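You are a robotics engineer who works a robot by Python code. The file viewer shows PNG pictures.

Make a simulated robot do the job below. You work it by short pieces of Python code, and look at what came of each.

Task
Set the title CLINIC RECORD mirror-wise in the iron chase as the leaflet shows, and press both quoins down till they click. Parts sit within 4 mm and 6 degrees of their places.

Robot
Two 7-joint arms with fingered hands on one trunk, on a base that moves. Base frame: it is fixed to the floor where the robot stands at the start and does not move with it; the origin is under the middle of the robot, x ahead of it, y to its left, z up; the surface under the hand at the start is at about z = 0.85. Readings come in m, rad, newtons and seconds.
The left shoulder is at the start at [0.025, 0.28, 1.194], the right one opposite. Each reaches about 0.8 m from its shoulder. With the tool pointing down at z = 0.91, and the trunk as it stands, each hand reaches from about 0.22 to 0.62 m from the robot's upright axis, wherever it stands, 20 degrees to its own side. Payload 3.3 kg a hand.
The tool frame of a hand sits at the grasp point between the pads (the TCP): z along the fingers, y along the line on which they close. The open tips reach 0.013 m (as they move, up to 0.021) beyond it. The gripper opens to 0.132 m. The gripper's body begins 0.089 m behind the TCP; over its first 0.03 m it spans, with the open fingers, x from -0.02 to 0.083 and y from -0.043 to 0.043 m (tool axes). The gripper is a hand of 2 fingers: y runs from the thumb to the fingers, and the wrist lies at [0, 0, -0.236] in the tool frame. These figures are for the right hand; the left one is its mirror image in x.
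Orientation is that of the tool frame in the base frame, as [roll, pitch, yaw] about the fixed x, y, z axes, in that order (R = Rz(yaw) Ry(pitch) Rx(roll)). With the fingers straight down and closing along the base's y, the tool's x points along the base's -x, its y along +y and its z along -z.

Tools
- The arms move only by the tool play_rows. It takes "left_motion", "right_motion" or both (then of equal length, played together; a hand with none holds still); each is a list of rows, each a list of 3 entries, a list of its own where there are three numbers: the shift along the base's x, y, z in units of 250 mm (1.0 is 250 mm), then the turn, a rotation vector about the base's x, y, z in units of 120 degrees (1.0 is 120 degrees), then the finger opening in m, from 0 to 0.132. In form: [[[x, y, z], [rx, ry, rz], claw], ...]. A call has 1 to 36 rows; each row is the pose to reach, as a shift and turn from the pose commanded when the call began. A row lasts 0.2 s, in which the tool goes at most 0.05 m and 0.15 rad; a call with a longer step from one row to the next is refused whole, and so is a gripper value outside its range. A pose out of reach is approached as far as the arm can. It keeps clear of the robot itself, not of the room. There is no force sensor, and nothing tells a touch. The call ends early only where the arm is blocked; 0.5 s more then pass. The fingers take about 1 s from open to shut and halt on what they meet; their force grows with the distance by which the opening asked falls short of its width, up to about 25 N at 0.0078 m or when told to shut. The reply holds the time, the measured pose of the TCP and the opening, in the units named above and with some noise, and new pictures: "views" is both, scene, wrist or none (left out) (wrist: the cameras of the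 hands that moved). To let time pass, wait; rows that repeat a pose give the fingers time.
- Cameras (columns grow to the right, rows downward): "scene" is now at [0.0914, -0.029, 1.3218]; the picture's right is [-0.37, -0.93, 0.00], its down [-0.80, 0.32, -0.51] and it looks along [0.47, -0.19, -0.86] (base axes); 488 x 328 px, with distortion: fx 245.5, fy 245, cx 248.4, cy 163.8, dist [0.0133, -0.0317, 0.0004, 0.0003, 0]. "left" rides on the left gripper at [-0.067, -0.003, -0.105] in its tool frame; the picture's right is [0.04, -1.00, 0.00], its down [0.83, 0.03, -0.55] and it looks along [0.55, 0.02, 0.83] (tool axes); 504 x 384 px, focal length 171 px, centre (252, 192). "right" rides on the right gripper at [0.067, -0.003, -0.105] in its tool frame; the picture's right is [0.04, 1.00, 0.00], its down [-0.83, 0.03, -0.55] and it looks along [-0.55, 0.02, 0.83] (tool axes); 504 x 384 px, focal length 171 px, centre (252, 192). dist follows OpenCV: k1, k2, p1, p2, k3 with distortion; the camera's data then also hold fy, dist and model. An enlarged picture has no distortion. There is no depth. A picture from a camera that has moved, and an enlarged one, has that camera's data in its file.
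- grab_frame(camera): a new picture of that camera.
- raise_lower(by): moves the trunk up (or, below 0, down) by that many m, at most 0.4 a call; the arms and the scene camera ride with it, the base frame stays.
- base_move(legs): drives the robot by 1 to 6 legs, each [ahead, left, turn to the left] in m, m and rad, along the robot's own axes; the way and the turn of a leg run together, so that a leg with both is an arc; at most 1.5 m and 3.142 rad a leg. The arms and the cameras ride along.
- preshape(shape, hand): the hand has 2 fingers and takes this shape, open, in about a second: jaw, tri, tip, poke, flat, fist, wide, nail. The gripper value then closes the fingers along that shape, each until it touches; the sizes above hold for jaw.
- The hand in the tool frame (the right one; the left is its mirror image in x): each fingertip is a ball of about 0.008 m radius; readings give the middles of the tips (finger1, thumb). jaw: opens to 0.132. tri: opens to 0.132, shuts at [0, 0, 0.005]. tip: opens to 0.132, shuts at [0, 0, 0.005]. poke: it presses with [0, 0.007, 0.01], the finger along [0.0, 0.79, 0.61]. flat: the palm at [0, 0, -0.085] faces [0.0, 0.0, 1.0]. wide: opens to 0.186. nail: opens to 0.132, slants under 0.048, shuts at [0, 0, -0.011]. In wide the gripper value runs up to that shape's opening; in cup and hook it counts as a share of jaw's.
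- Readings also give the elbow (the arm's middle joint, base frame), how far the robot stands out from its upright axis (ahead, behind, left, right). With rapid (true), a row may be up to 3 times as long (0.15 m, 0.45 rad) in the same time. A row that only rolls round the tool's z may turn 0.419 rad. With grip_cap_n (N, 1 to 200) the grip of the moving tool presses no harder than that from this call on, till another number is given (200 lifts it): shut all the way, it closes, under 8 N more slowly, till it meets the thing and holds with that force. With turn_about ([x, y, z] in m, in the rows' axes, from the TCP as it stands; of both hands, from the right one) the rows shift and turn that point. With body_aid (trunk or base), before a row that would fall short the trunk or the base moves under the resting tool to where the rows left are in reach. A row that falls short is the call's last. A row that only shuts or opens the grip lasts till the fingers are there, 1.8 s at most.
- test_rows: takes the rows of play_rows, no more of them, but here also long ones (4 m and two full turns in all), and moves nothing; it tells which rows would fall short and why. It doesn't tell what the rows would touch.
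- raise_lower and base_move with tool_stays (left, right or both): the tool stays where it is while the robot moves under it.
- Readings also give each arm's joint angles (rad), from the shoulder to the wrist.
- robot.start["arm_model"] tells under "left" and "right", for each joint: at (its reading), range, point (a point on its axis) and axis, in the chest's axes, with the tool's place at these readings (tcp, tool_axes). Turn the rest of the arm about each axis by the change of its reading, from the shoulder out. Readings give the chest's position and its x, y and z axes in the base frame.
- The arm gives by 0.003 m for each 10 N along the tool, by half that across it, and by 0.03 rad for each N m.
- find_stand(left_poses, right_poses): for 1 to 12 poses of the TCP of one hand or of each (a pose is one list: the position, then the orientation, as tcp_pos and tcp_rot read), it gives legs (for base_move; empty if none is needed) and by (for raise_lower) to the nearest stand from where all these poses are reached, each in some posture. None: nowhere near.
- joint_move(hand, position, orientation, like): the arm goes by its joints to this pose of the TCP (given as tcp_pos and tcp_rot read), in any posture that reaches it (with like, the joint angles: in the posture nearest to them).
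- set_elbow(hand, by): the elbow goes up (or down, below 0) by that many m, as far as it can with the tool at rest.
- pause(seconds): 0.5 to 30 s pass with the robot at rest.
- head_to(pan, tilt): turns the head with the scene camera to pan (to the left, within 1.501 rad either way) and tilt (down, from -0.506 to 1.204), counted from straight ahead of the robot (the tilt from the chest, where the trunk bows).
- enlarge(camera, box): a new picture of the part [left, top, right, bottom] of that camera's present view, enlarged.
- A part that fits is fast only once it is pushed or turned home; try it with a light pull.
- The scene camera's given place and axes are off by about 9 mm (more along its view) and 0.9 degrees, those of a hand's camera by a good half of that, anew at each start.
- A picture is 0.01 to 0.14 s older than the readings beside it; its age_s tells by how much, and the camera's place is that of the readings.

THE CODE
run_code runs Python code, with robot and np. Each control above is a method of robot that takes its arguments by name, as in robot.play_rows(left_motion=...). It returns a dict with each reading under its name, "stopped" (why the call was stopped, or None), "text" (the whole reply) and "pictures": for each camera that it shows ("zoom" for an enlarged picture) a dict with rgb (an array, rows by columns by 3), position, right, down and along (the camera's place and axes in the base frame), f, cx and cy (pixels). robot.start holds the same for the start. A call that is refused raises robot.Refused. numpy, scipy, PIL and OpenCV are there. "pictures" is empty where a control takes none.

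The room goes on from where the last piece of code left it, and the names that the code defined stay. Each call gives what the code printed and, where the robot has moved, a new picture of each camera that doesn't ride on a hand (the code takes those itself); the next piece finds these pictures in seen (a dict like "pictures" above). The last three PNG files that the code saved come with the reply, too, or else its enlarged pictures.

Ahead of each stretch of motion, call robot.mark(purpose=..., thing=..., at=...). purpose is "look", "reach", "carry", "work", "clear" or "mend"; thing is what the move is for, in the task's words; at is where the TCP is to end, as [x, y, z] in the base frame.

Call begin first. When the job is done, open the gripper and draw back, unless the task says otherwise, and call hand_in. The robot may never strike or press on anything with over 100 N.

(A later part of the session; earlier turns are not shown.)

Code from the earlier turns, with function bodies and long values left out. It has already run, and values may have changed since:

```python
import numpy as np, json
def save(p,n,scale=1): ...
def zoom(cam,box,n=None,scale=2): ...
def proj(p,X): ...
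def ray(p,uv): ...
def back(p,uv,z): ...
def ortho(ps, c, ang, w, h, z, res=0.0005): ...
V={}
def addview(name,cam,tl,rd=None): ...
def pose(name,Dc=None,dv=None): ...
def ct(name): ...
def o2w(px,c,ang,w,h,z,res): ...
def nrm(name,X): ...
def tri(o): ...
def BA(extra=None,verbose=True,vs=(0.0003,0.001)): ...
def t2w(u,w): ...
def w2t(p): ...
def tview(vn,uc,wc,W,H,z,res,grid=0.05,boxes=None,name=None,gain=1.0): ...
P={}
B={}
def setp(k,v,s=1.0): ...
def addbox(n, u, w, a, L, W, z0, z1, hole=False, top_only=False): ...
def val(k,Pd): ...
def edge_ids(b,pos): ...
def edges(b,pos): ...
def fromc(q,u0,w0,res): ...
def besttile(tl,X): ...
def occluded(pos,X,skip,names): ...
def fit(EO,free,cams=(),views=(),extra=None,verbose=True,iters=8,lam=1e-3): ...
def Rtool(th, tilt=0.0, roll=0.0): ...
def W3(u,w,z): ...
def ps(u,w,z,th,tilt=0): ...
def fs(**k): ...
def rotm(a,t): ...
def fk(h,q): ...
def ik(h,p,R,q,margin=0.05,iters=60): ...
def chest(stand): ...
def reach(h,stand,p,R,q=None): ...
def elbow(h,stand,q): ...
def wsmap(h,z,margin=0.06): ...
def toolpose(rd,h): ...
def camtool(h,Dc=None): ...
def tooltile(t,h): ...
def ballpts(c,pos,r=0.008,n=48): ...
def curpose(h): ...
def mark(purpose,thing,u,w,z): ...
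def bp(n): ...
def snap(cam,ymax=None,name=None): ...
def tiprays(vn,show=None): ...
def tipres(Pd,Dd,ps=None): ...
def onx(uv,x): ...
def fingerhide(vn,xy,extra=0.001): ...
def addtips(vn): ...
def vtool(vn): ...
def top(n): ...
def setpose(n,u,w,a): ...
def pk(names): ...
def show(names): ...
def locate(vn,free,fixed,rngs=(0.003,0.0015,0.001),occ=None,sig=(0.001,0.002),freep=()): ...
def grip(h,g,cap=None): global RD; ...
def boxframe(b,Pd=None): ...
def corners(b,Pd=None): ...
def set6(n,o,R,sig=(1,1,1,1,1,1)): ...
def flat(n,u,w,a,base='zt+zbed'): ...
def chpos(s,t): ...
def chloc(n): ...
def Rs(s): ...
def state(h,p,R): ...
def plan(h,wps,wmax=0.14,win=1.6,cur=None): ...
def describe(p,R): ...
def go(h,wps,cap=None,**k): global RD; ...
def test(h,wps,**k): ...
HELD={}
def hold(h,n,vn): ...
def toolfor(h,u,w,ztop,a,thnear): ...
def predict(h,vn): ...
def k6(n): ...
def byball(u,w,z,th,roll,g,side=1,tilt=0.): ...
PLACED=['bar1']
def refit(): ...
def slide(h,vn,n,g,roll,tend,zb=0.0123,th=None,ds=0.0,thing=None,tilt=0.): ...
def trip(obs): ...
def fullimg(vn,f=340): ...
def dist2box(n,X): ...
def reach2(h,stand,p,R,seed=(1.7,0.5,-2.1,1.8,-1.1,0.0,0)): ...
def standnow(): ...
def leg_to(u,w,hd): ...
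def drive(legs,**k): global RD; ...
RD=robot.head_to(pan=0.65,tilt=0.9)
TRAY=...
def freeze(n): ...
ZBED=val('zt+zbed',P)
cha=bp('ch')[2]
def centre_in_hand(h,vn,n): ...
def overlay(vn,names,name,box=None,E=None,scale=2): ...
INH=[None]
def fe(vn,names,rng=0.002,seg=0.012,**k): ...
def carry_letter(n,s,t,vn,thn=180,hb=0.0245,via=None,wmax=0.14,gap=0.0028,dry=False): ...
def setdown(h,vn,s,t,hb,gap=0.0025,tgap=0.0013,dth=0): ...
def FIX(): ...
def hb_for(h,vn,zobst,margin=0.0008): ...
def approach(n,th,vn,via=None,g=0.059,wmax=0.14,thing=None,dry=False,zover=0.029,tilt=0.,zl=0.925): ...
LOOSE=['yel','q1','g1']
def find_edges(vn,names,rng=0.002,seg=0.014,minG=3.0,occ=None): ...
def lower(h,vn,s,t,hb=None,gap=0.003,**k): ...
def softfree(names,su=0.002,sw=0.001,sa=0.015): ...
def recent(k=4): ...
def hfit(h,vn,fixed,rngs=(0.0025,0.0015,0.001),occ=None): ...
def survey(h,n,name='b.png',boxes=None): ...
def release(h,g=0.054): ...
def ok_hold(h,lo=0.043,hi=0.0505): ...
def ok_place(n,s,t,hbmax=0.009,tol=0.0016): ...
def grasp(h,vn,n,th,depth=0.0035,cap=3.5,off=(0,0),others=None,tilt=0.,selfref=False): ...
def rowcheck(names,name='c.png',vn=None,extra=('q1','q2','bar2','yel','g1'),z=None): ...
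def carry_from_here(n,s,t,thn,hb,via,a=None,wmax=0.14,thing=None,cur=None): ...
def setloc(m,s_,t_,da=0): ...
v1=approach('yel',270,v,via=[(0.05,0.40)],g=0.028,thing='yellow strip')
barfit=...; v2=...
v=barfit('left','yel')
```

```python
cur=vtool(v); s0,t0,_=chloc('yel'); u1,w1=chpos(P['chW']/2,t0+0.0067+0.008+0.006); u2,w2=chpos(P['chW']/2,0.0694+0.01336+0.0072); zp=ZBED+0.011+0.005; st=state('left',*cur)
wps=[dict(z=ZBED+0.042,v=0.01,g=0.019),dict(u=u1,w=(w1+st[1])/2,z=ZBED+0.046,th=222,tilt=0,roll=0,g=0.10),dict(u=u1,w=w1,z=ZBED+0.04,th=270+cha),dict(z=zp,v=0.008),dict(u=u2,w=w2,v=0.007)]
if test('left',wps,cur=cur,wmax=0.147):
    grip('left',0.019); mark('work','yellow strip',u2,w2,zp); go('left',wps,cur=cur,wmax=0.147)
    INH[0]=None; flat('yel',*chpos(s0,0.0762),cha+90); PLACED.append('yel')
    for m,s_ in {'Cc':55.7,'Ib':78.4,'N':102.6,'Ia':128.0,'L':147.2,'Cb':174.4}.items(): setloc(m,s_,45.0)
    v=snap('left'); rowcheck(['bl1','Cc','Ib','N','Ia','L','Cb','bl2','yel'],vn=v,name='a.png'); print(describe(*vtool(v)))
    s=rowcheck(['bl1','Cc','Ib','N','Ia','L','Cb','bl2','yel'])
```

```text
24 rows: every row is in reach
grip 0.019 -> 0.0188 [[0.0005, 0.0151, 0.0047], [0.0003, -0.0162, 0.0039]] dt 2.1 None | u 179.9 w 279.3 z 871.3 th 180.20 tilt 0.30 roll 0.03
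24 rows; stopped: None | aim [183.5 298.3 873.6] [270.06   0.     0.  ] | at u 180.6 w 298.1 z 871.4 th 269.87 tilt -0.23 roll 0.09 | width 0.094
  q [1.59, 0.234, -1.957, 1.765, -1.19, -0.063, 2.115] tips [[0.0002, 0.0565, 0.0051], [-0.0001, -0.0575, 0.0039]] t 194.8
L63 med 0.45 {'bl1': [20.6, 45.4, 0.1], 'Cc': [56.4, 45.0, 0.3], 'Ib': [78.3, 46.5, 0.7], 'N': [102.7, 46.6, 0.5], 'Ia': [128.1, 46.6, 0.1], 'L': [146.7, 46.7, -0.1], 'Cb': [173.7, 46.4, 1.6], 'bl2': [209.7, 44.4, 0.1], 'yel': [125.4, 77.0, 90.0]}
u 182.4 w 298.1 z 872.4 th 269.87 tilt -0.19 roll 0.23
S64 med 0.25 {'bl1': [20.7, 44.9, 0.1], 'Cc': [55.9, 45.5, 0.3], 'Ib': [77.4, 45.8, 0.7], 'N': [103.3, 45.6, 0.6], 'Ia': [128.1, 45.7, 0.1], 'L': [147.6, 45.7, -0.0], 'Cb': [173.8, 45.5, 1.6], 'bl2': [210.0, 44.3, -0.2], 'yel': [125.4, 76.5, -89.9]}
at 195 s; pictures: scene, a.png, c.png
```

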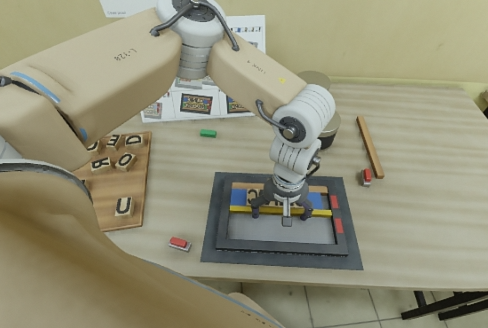

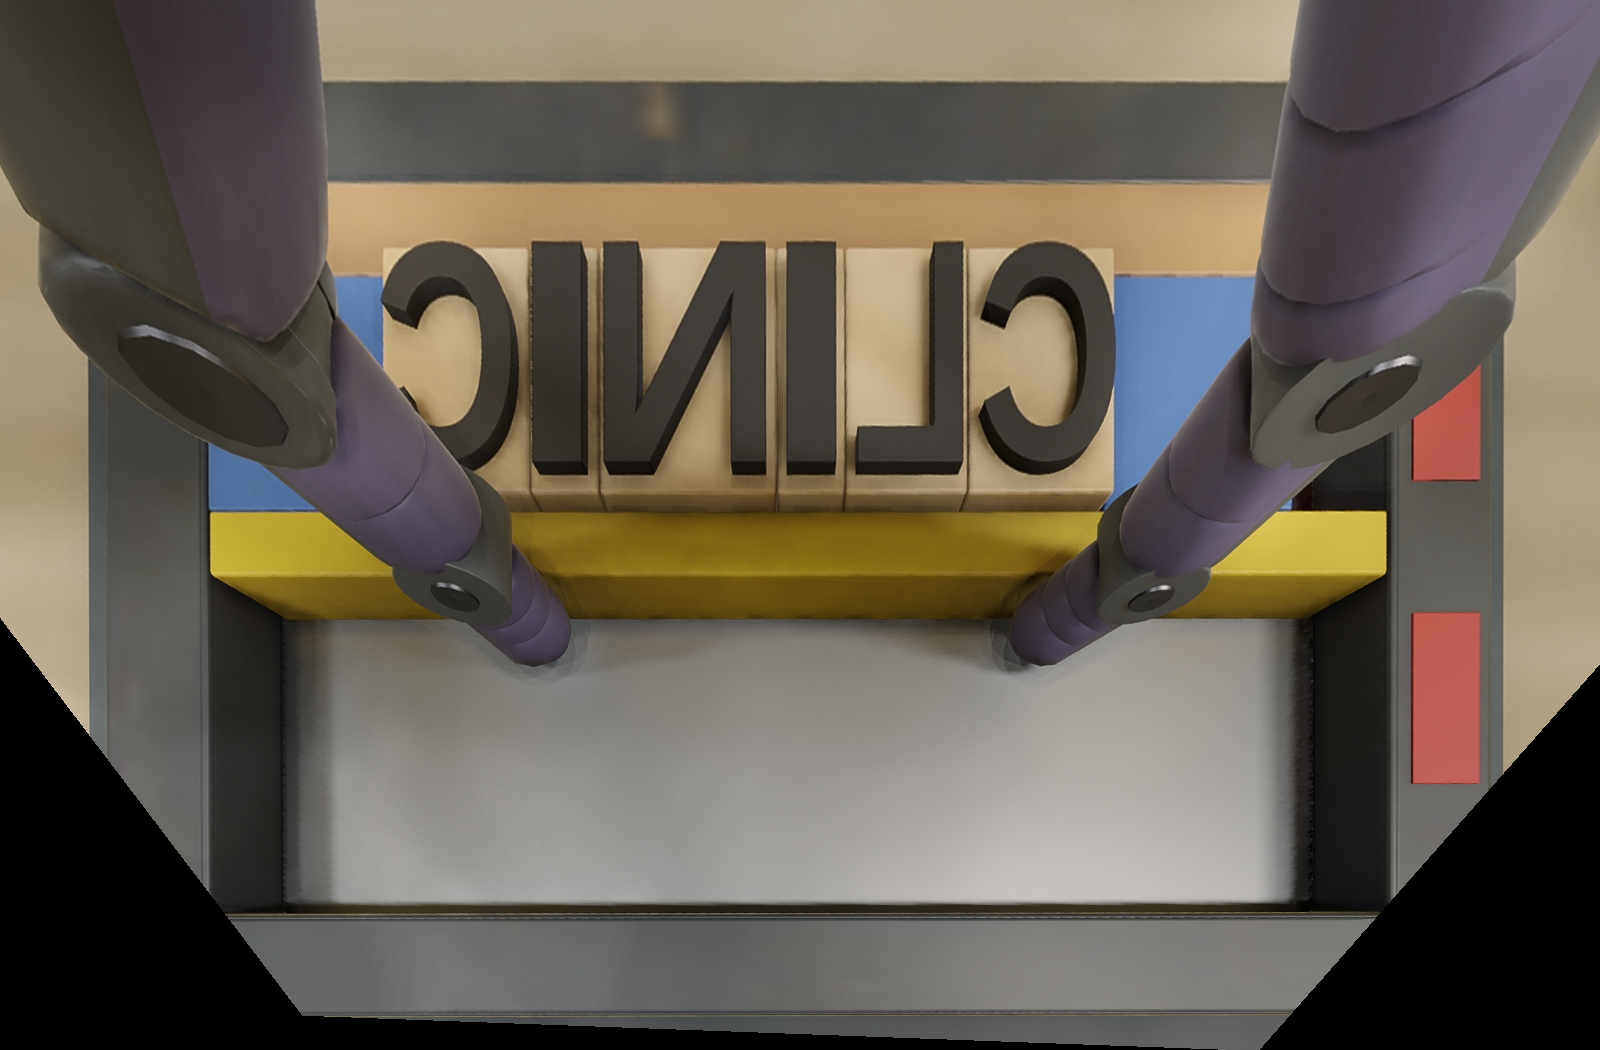

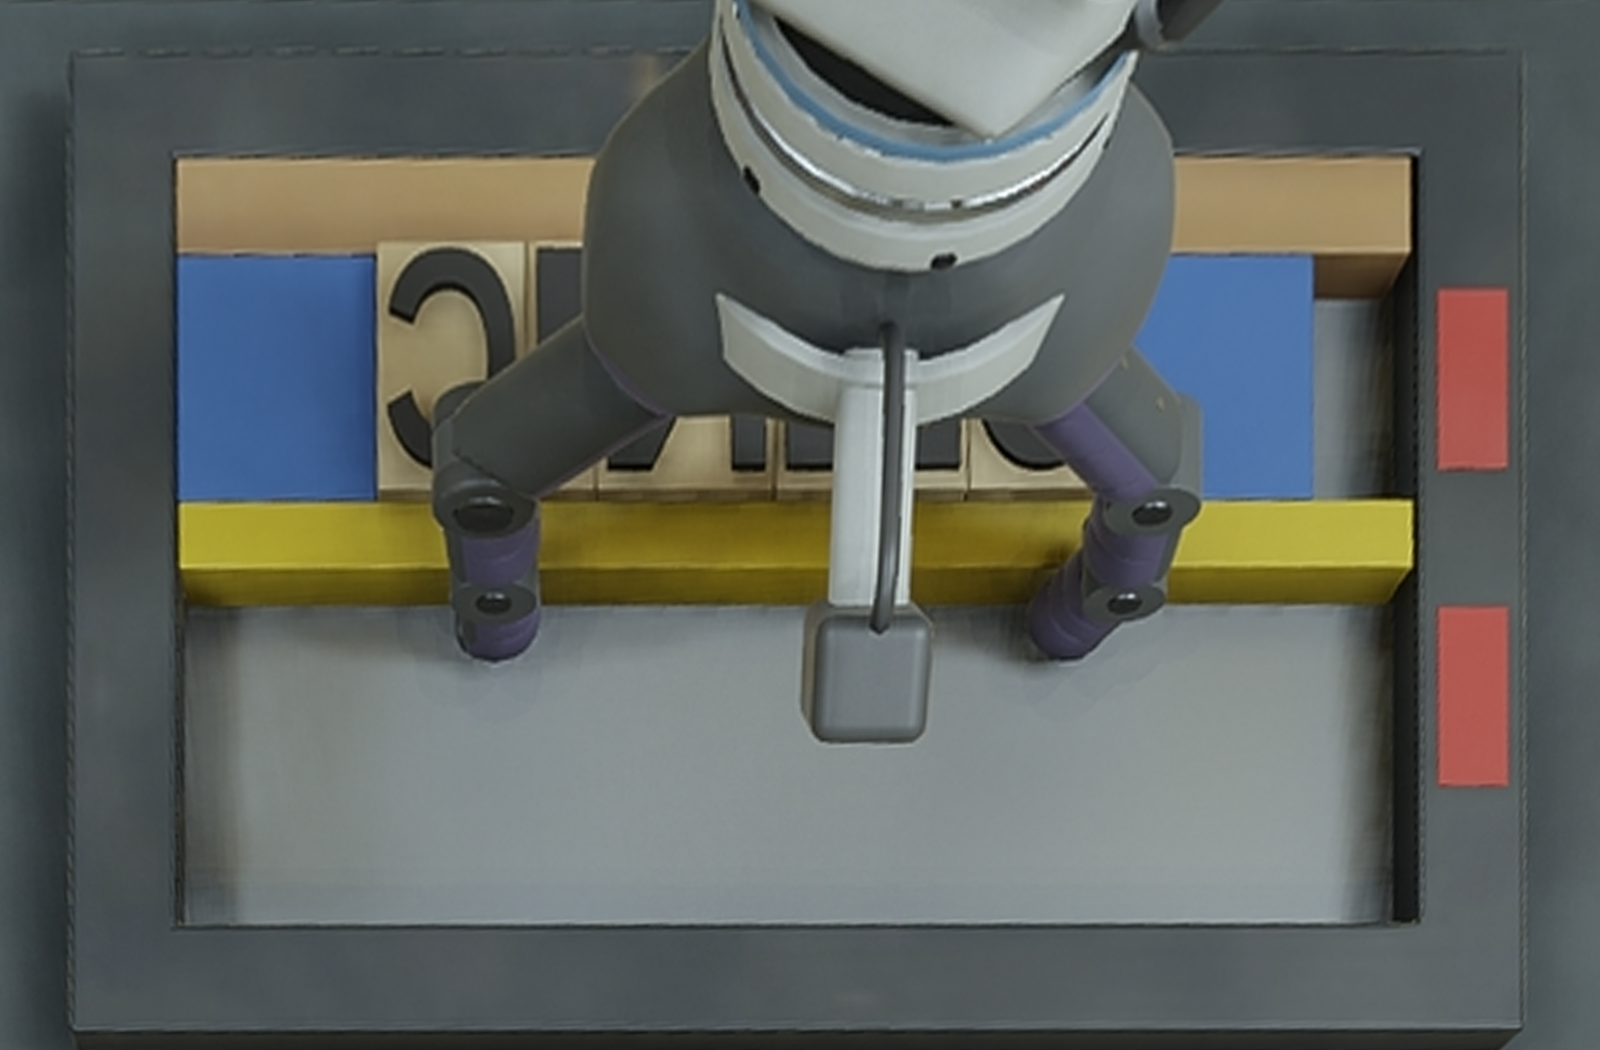

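```python
for m,s_ in {'bl1':20.7,'Cc':55.8,'Ib':78.3,'N':102.8,'Ia':128.1,'L':147.4,'Cb':174.6,'bl2':209.8}.items(): setloc(m,s_,44.8 if m[0].isupper() else 44.6)
setloc('yel',125.4,76.5)
cur=vtool(v); st=state('left',*cur); u,w,a=bp('g1'); zt_=top('g1'); th=a+270
wps=[dict(z=0.905,w=st[1]-0.004,v=0.012),dict(u=0.08,w=0.44,z=0.925,th=222,tilt=0,roll=0,g=0.032),dict(u=u,w=w,z=zt_+0.038,th=th,v=0.036),dict(z=zt_+0.028,v=0.012)]
if test('left',wps+[dict(z=zt_,v=0.01)],cur=cur):
    mark('reach','green spacer',u,w,zt_); go('left',wps,cur=cur)
    v1=snap('left'); oth=['mat','ch','bar1','D','O']; locate(v1,[],oth+['g1'],rngs=(0.004,0.002)); E=locate(v1,['g1'],oth,rngs=(0.0015,0.001))
    save(robot.grab_frame(camera='left')['pictures']['left'],'a.png',2)
```

```text
20 rows: every row is in reach
18 rows; stopped: None | aim [-37.9 582.1 893.5] [174.31   0.     0.  ] | at u -39.3 w 582.7 z 893.4 th 174.13 tilt 0.05 roll -0.42 | width 0.0329
  q [1.656, 0.721, -2.196, 0.956, -1.114, 0.375, -0.77] tips [[0.0003, 0.0237, 0.0054], [-0.0003, -0.0252, 0.0038]] t 199.7
L65 n 37 med 0.22 inl 0.84 dv [ 0.1 -0.5 -0.  -0.8  0.8  1.4] {'mat': 4, 'ch': 13, 'bar1': 0, 'D': 0, 'O': 0, 'g1': 14}
  tool u -38.8 w 583.0 z 893.4 th 174.21 tilt 0.12 roll -0.43
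L65 n 37 med 0.16 inl 1.0 dv [-1.2 -1.   0.  -1.  -0.3 -0.2] {'g1': 14, 'mat': 6, 'ch': 17, 'bar1': 0, 'D': 0, 'O': 0}
  g1 [-36.86, 581.18, -95.86]
  tool u -37.9 w 582.1 z 893.4 th 174.12 tilt 0.10 roll -0.38
at 200 s; pictures: scene, a.png
```

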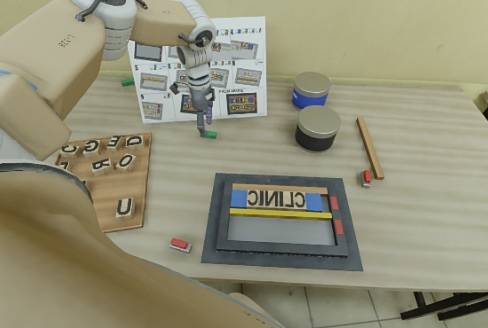

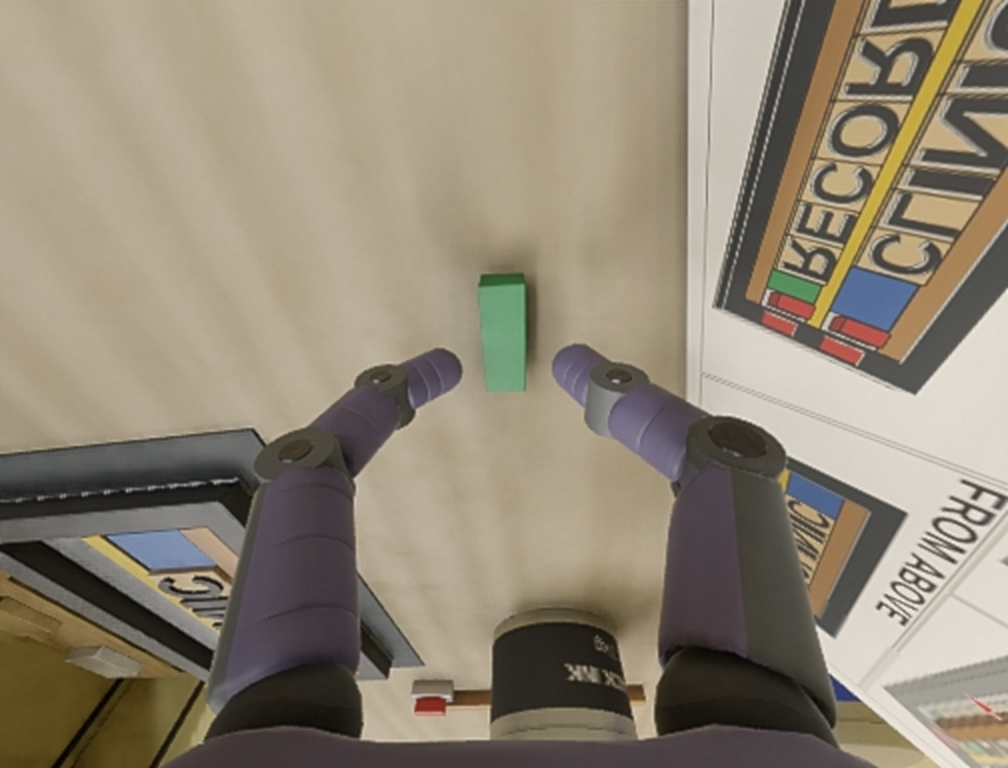

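```python
v=grasp('left',v1,'g1',174.2,cap=3,depth=0.0048,others=['mat','ch','bar1'],selfref=True)
T2C=0.0832+0.0247
if 0.013<RD['left_width']<0.0195:
    cur=vtool(v); st=state('left',*cur); u,w=chpos(0.037,T2C+0.003)
    tg=min([toolfor('left',u,w,ZBED+0.026+P['hF'],cha+k,270) for k in (0,180)],key=lambda d:abs(d['th']-270)); print(tg)
    wps=[dict(z=0.893,w=st[1]-0.004,v=0.011),dict(u=0.02,w=0.45,z=0.922,th=215),dict(tg,z=0.917),dict(tg,v=0.011)]
    if test('left',wps,cur=cur):
        mark('carry','green spacer',u,w,0.873); go('left',wps,cur=cur)
        v2=snap('left'); hfit('left',v2,FIX()); tview(v2,u,w,0.2,0.14,top('g1')+P['g1.dz'],0.0002,boxes=['g1','ch']+PLACED,name='b.png')
```

```text
6 rows; stopped: None | aim [-36.9 581.2 865.7] [174.14   0.     0.  ] | at u -38.0 w 581.1 z 866.8 th 174.18 tilt 0.04 roll -0.03 | width 0.0329
  q [1.581, 0.702, -2.187, 0.92, -1.052, 0.358, -0.757] tips [[0.0003, 0.0237, 0.0054], [-0.0003, -0.0252, 0.0038]] t 201.4
grip 0.0 -> 0.0163 [[0.0001, 0.015, 0.0052], [0.0004, -0.0172, 0.0046]] dt 1.2 None | u -38.4 w 581.0 z 867.1 th 174.19 tilt 0.04 roll -0.03
L66 n 29 med 0.43 inl 0.86 dv [-2.  -1.  -1.1  0.1 -2.2  0.9] {'mat': 4, 'ch': 5, 'bar1': 4, 'g1': 12}
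  tool u -36.7 w 579.8 z 866.0 th 174.24 tilt -0.03 roll 0.08
L66 n 29 med 0.5 inl 0.93 dv [-1.4 -1.2 -1.  -0.  -2.   0.5] {'g1': 12, 'mat': 4, 'ch': 7, 'bar1': 4}
  g1 [-36.8, 581.73, -95.71]
  tool u -36.7 w 580.4 z 866.1 th 174.22 tilt -0.02 roll 0.07
  in hand [-0.22 -1.31  0.51]
{'u': 0.09619188903278751, 'w': 0.27747923010573666, 'z': 0.8994039907583605, 'th': 269.9959946527574, 'tilt': -0.015415377407823314, 'roll': 0.0747585126903569}
18 rows: every row is in reach
18 rows; stopped: None | aim [ 96.2 277.5 899.4] [ 2.7e+02 -2.0e-02  7.0e-02] | at u 95.1 w 278.0 z 900.6 th 269.94 tilt -0.31 roll 0.38 | width 0.0158
  q [1.67, 0.44, -2.011, 2.196, -1.194, -0.161, 2.306] tips [[0.0004, 0.0147, 0.0057], [0.0003, -0.0152, 0.005]] t 207.1
L67 n 167 med 0.46 inl 0.89 dv [ 0.6 -1.9 -0.1  0.2 -1.4 -0.6] own 18
  held g1 s 38.56 t 108.59 a -0.00 bottom over bed 26.65 tx -0.12 ty 0.69 | tool u 96.6 w 279.5 z 900.6 th 269.90 tilt -0.25 roll 0.42
  row {'L': [147.4, 44.8, 0.0], 'Cb': [173.2, 45.8, 0.1], 'bl2': [210.3, 44.9, 0.1]}
  in hand [ 0.05 -0.15  1.03]
at 207 s; pictures: scene, a.png, b.png
```

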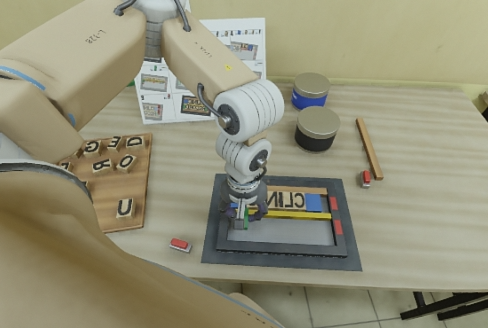

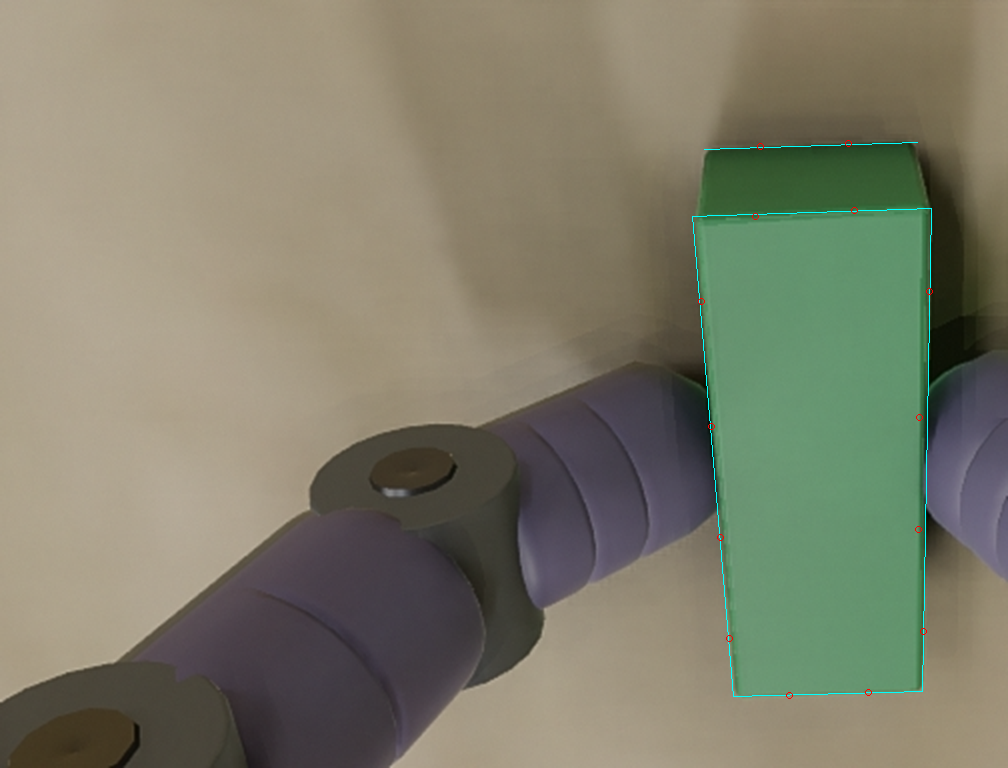

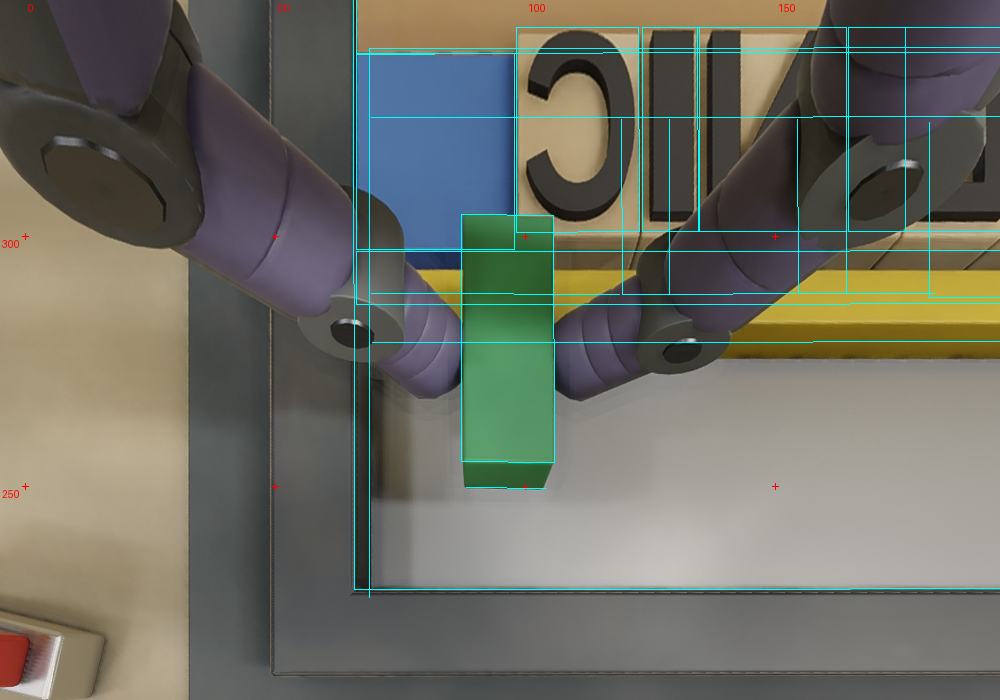

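```python
setloc('yel',125.4,81.0); setloc('Cb',174.6,44.8)
s=snap('scene'); locate(s,['yel'],['ch','mat','bar1','q1','q2','bar2','bl2'],rngs=(0.004,0.002,0.001),occ=[]); print(chloc('yel'))
u,w,_=bp('ch'); tview(s,u,w,0.32,0.21,ZBED+P['hF'],0.0002,boxes=['yel'],name='c.png')
hfit('left',v2,FIX()); u,w,_=bp('g1'); tview(v2,u,w,0.2,0.14,top('g1')+P['g1.dz'],0.0002,boxes=['g1','yel'],name='b.png')
```

```text
S68 n 216 med 0.25 inl 0.95 dv [-0.3 -0.4  0.5  0.4 -0.1  0. ] {'yel': 29, 'ch': 44, 'mat': 39, 'bar1': 21, 'q1': 12, 'q2': 10, 'bar2': 36, 'bl2': 15}
  yel [183.63, 307.24, 90.02]
(np.float64(0.1257883847069205), np.float64(0.08101239213321705), np.float64(89.95120447004655))
L67 n 177 med 0.34 inl 0.9 dv [ 0.7 -2.   0.   0.3 -0.6 -0.2] own 18
  held g1 s 38.59 t 108.42 a 0.03 bottom over bed 26.47 tx -0.01 ty 0.96 | tool u 96.6 w 279.6 z 900.6 th 269.92 tilt -0.29 roll 0.41
  row {'L': [147.4, 44.8, 0.0], 'Cb': [173.3, 45.7, 0.1], 'bl2': [210.4, 44.7, 0.2]}
  in hand [ 0.18 -0.13  1.29]
at 207 s; pictures: c.png, b.png
```

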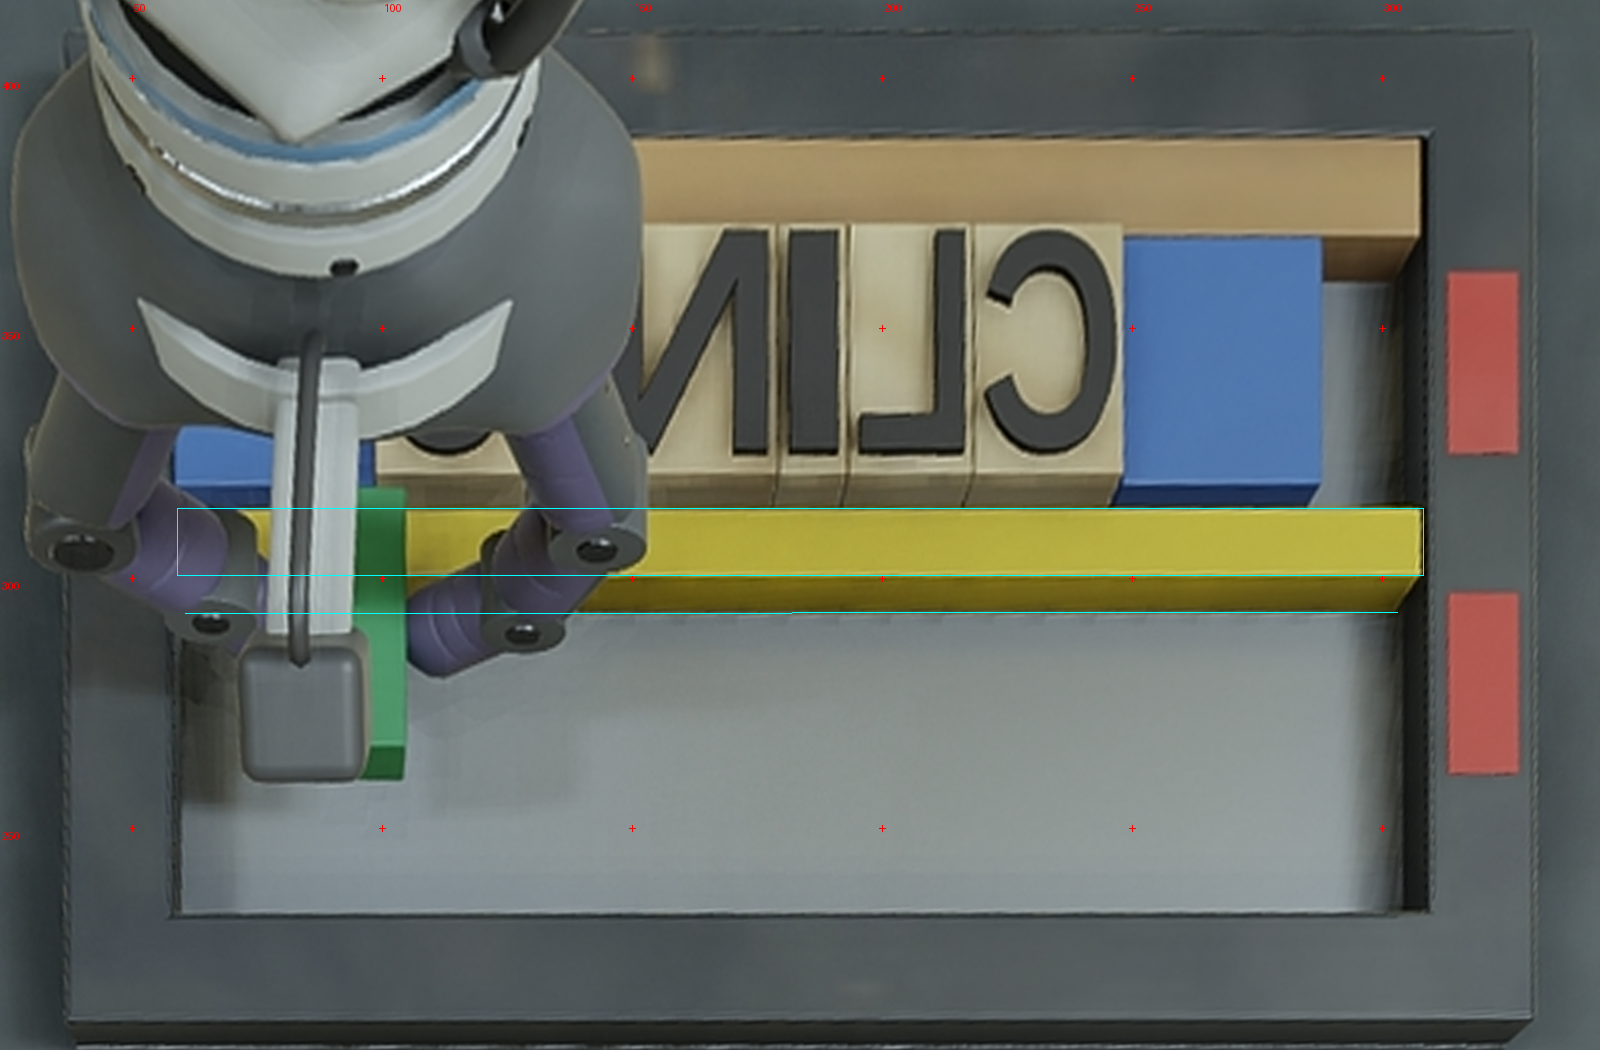

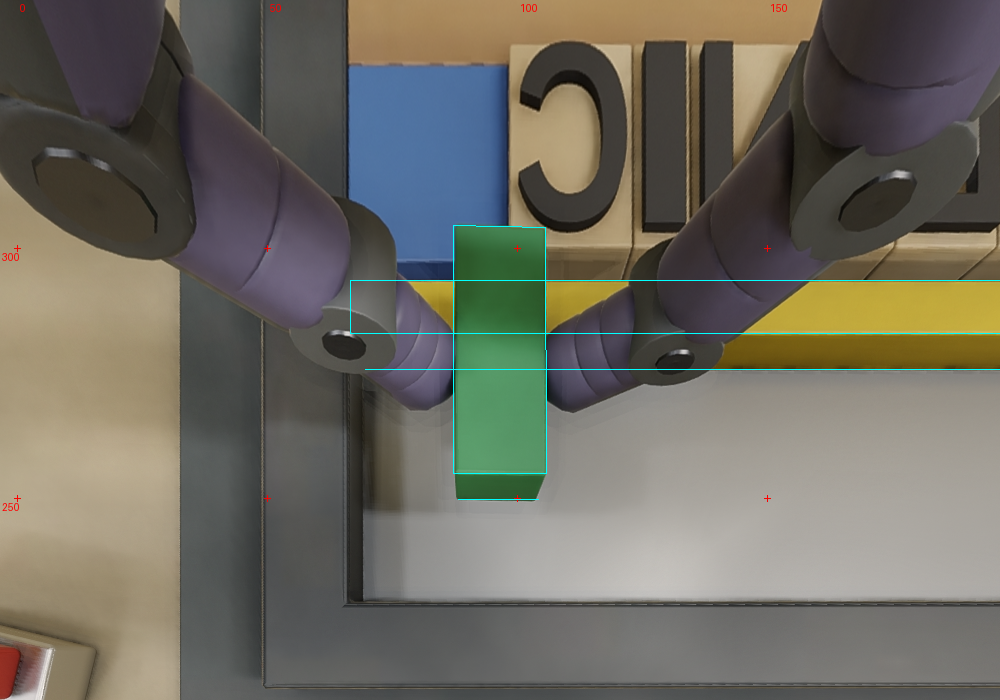

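```python
setloc('Cb',174.6,44.8); setloc('bl2',210.0,44.6)
def setdown(h,vn,s,t,hb,gap=0.0025,tgap=0.0013,dth=0):
    n=HELD[h][0]; b=B[n]; ht=val(b['z1'],P)-val(b['z0'],P); a=P[n+'.a']; a=cha+90*round((np.degrees(a)-cha)/90)
    st=state(h,*vtool(vn)); o,Rb,_=boxframe(n); u,w=chpos(s,t); u1,w1=chpos(s+gap,t+tgap); du=np.array([u,w])-w2t(o); du1=np.array([u1,w1])-w2t(o); dz=ZBED+hb+ht-o[2]
    th=st[3]+a-np.degrees(P[n+'.a'])+dth
    wps=[dict(u=st[0]+du1[0],w=st[1]+du1[1],z=st[2]+dz*0.22,th=th,v=0.006,n=1.2),dict(z=st[2]+dz+0.0015,v=0.006),dict(u=st[0]+du[0],w=st[1]+du[1],z=st[2]+dz,v=0.003,n=1.2)]
    go(h,wps,cur=vtool(vn))
def recent(k=4): return [m for m in PLACED[-k:] if m not in ('bar1','bl2','Cb','L','Ia')]
setdown('left',v2,0.0375,T2C+0.0003,0.0008,gap=0,tgap=0.007)
setpose('yel',*chpos(0.1257,0.0793),cha+90-1.4)
v=snap('left'); hfit('left',v,FIX()); u,w,_=bp('g1'); tview(v,u,w,0.2,0.14,top('g1')+P['g1.dz'],0.0002,boxes=['g1','yel'],name='b.png')
```

```text
9 rows; stopped: None | aim [ 95.5 279.8 875. ] [269.9   -0.29   0.41] | at u 94.4 w 278.1 z 875.0 th 269.94 tilt -0.25 roll 0.33 | width 0.0158
  q [1.597, 0.435, -2.04, 2.14, -1.166, -0.229, 2.253] tips [[0.0004, 0.0147, 0.0057], [0.0003, -0.0152, 0.005]] t 209.3
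L69 n 155 med 0.63 inl 0.88 dv [ 0.7 -1.2 -0.5  1.7 -0.8  0.3] own 17
  held g1 s 36.84 t 108.93 a 0.03 bottom over bed 0.41 tx 0.49 ty 1.30 | tool u 95.0 w 279.2 z 874.5 th 269.96 tilt -0.25 roll 0.44
  row {'yel': [125.7, 78.7, 89.1]}
  in hand [ 0.02 -0.26  1.21]
at 209 s; pictures: scene, b.png
```

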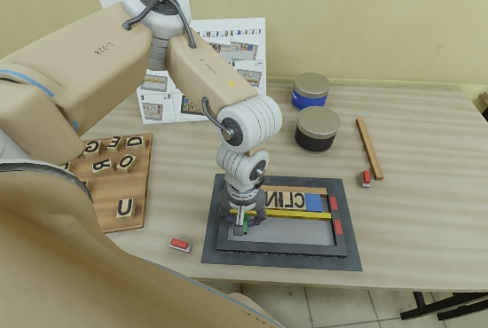

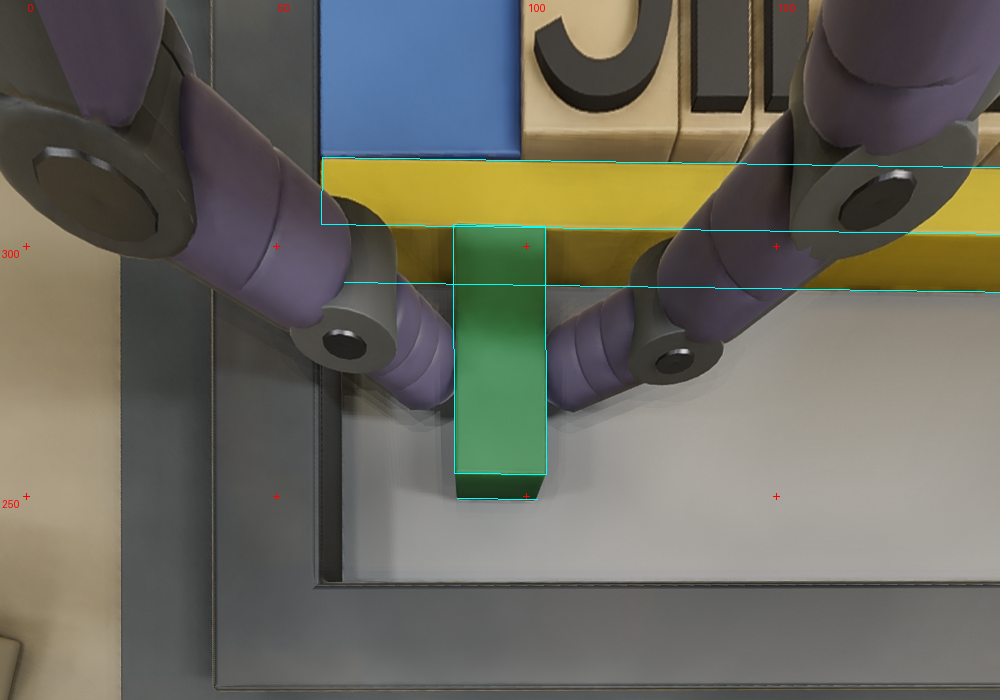

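```python
cur=vtool(v); s0,t0,_=chloc('g1'); g=0.024
u,w=chpos(s0+0.0092+0.0105,t0); u2,w2=chpos(0.0003+0.0184+0.0076,t0-0.0002)
wps=[dict(byball(u,w,ZBED+0.0118,270+cha,19,g),v=0.01),dict(byball(u2,w2,ZBED+0.0118,270+cha,19,g),v=0.007)]
if test('left',wps,cur=cur):
    grip('left',g,cap=10); mark('work','green spacer',wps[-1]['u'],wps[-1]['w'],wps[-1]['z']); go('left',wps,cur=cur)
    INH[0]=None; flat('g1',*chpos(0.0098,t0),cha); PLACED.append('g1'); v=survey('left','g1',boxes=['g1','yel'])
```

```text
9 rows: every row is in reach
grip 0.024 -> 0.0231 [[-0.0004, 0.0195, 0.0053], [0.0, -0.0198, 0.005]] dt 1.3 None | u 94.4 w 278.0 z 875.0 th 269.94 tilt -0.25 roll 0.33
9 rows; stopped: None | aim [ 66.8 279.4 880.8] [270.06   0.    19.  ] | at u 65.3 w 277.6 z 880.6 th 269.79 tilt 0.27 roll 18.66 | width 0.0246
  q [1.667, 0.197, -2.126, 1.963, -1.281, 0.094, 2.311] tips [[0.0004, 0.0196, 0.0049], [0.0, -0.0198, 0.005]] t 212.6
L70 med 0.64 inl 0.93 tool u 66.9 w 280.0 z 881.2 th 269.96 tilt -0.00 roll 18.46
  row {'yel': [125.2, 77.7, 89.3], 'g1': [9.7, 109.2, 0.0]}
at 213 s; pictures: scene, b.png
```

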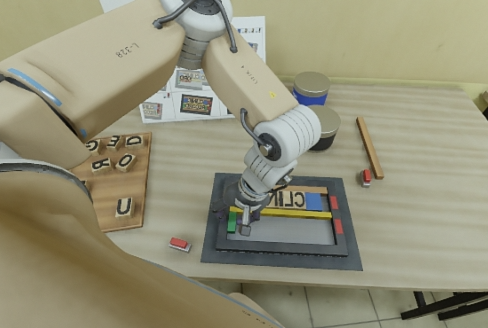

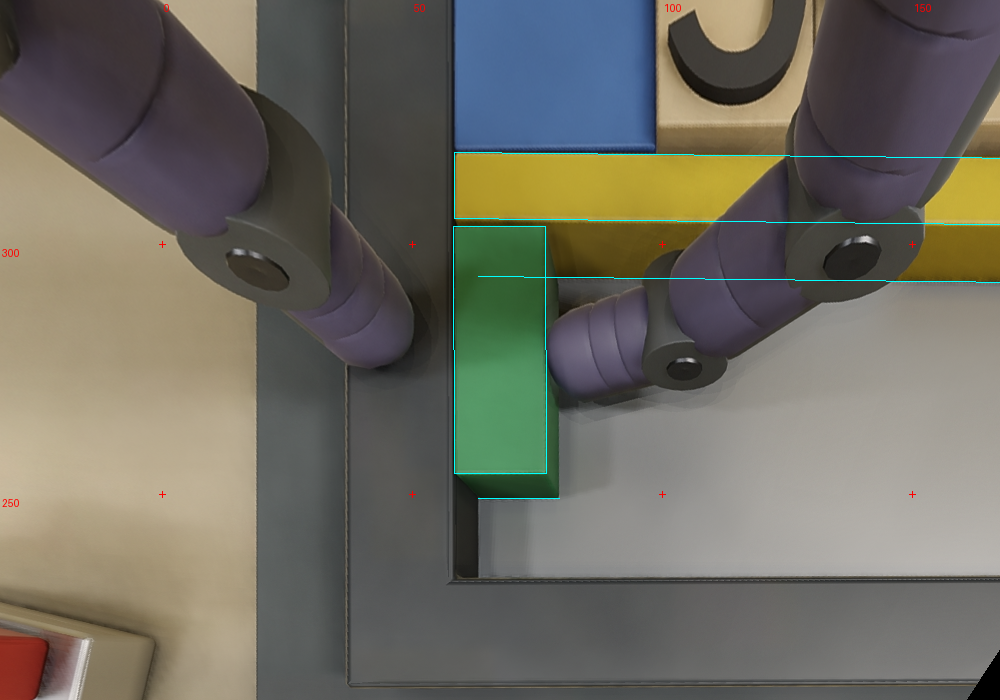

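```python
def approach(n,th,vn,via=None,g=0.059,wmax=0.147,thing=None,dry=False,zover=0.029,tilt=0.,zl=0.925,back=(0,0)):
    h='left'; cur=vtool(vn); st=state(h,*cur); u,w,a=bp(n); th=th+((a-th+45)%90-45); zt_=top(n)
    pts=via if via is not None else [(-0.1,0.425),(-0.26,max(0.385,w))]
    pts=[st[:2]]+[np.array(p) for p in pts]+[np.array([u,w])]; ln=np.cumsum([0]+[np.linalg.norm(b-a) for a,b in zip(pts[:-1],pts[1:])])
    wps=[]
    if np.any(back): wps.append(dict(u=st[0]+back[0],w=st[1]+back[1],v=0.004,n=1.3))
    wps+=[dict(z=max(st[2]+0.015,0.908),roll=st[5]*0.6,v=0.012)]
    for p,l in list(zip(pts,ln))[1:-1]: wps.append(dict(u=p[0],w=p[1],z=zl,th=st[3]+(th-st[3])*l/ln[-1],tilt=tilt*l/ln[-1],roll=0,g=g))
    wps+=[dict(u=u,w=w,z=zt_+zover+0.008,th=th,tilt=tilt,roll=0,g=g,v=0.036),dict(z=zt_+zover,v=0.012)]
    if not test(h,wps,cur=cur,wmax=wmax) or dry: return None
    mark('reach',thing or 'letter '+n[0],u,w,zt_); go(h,wps,cur=cur,wmax=wmax)
    v=snap(h); oth=[m for m in TRAY+LOOSE if m!=n]
    locate(v,[],oth+[n],rngs=(0.004,0.002)); E=locate(v,[n],oth,rngs=(0.0015,0.001))
    tview(v,u,w,0.2,0.16,zt_,0.0002,boxes=TRAY+LOOSE,name='b.png')
    return v
v1=approach('D',107,v,via=[(-0.04,0.42)],g=0.056,back=(0.004,0))
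s=rowcheck(['yel','g1'])
```

```text
26 rows: every row is in reach
26 rows; stopped: None | aim [-254.4  525.1  904. ] [107.   0.   0.] | at u -258.6 w 524.0 z 901.4 th 107.13 tilt 0.22 roll 0.24 | width 0.0558
  q [1.845, 1.391, -2.194, 1.286, -1.23, 0.15, -2.335] tips [[0.0001, 0.0359, 0.0049], [-0.0003, -0.0356, 0.0048]] t 218.3
L71 n 108 med 0.94 inl 0.74 dv [ 1.  -1.6  1.   0.   0.3  1.7] {'Ca': 5, 'G': 12, 'E': 11, 'F': 8, 'Ra': 5, 'O': 17, 'P': 0, 'Rb': 0, 'U': 12, 'q1': 0, 'D': 10}
  tool u -257.4 w 525.5 z 902.4 th 107.23 tilt 0.24 roll 0.24
L71 n 98 med 0.62 inl 0.92 dv [ 0.8 -1.6  1.1 -0.  -0.1  1.2] {'D': 14, 'Ca': 5, 'G': 13, 'E': 13, 'F': 12, 'Ra': 3, 'O': 17, 'P': 0, 'Rb': 0, 'U': 13, 'q1': 0}
  D [-254.2, 524.66, -73.54]
  tool u -257.4 w 525.4 z 902.4 th 107.19 tilt 0.22 roll 0.24
S72 med 0.32 {'yel': [125.3, 78.7, 89.2], 'g1': [9.6, 109.2, -0.0]}
at 218 s; pictures: scene, b.png, c.png
```

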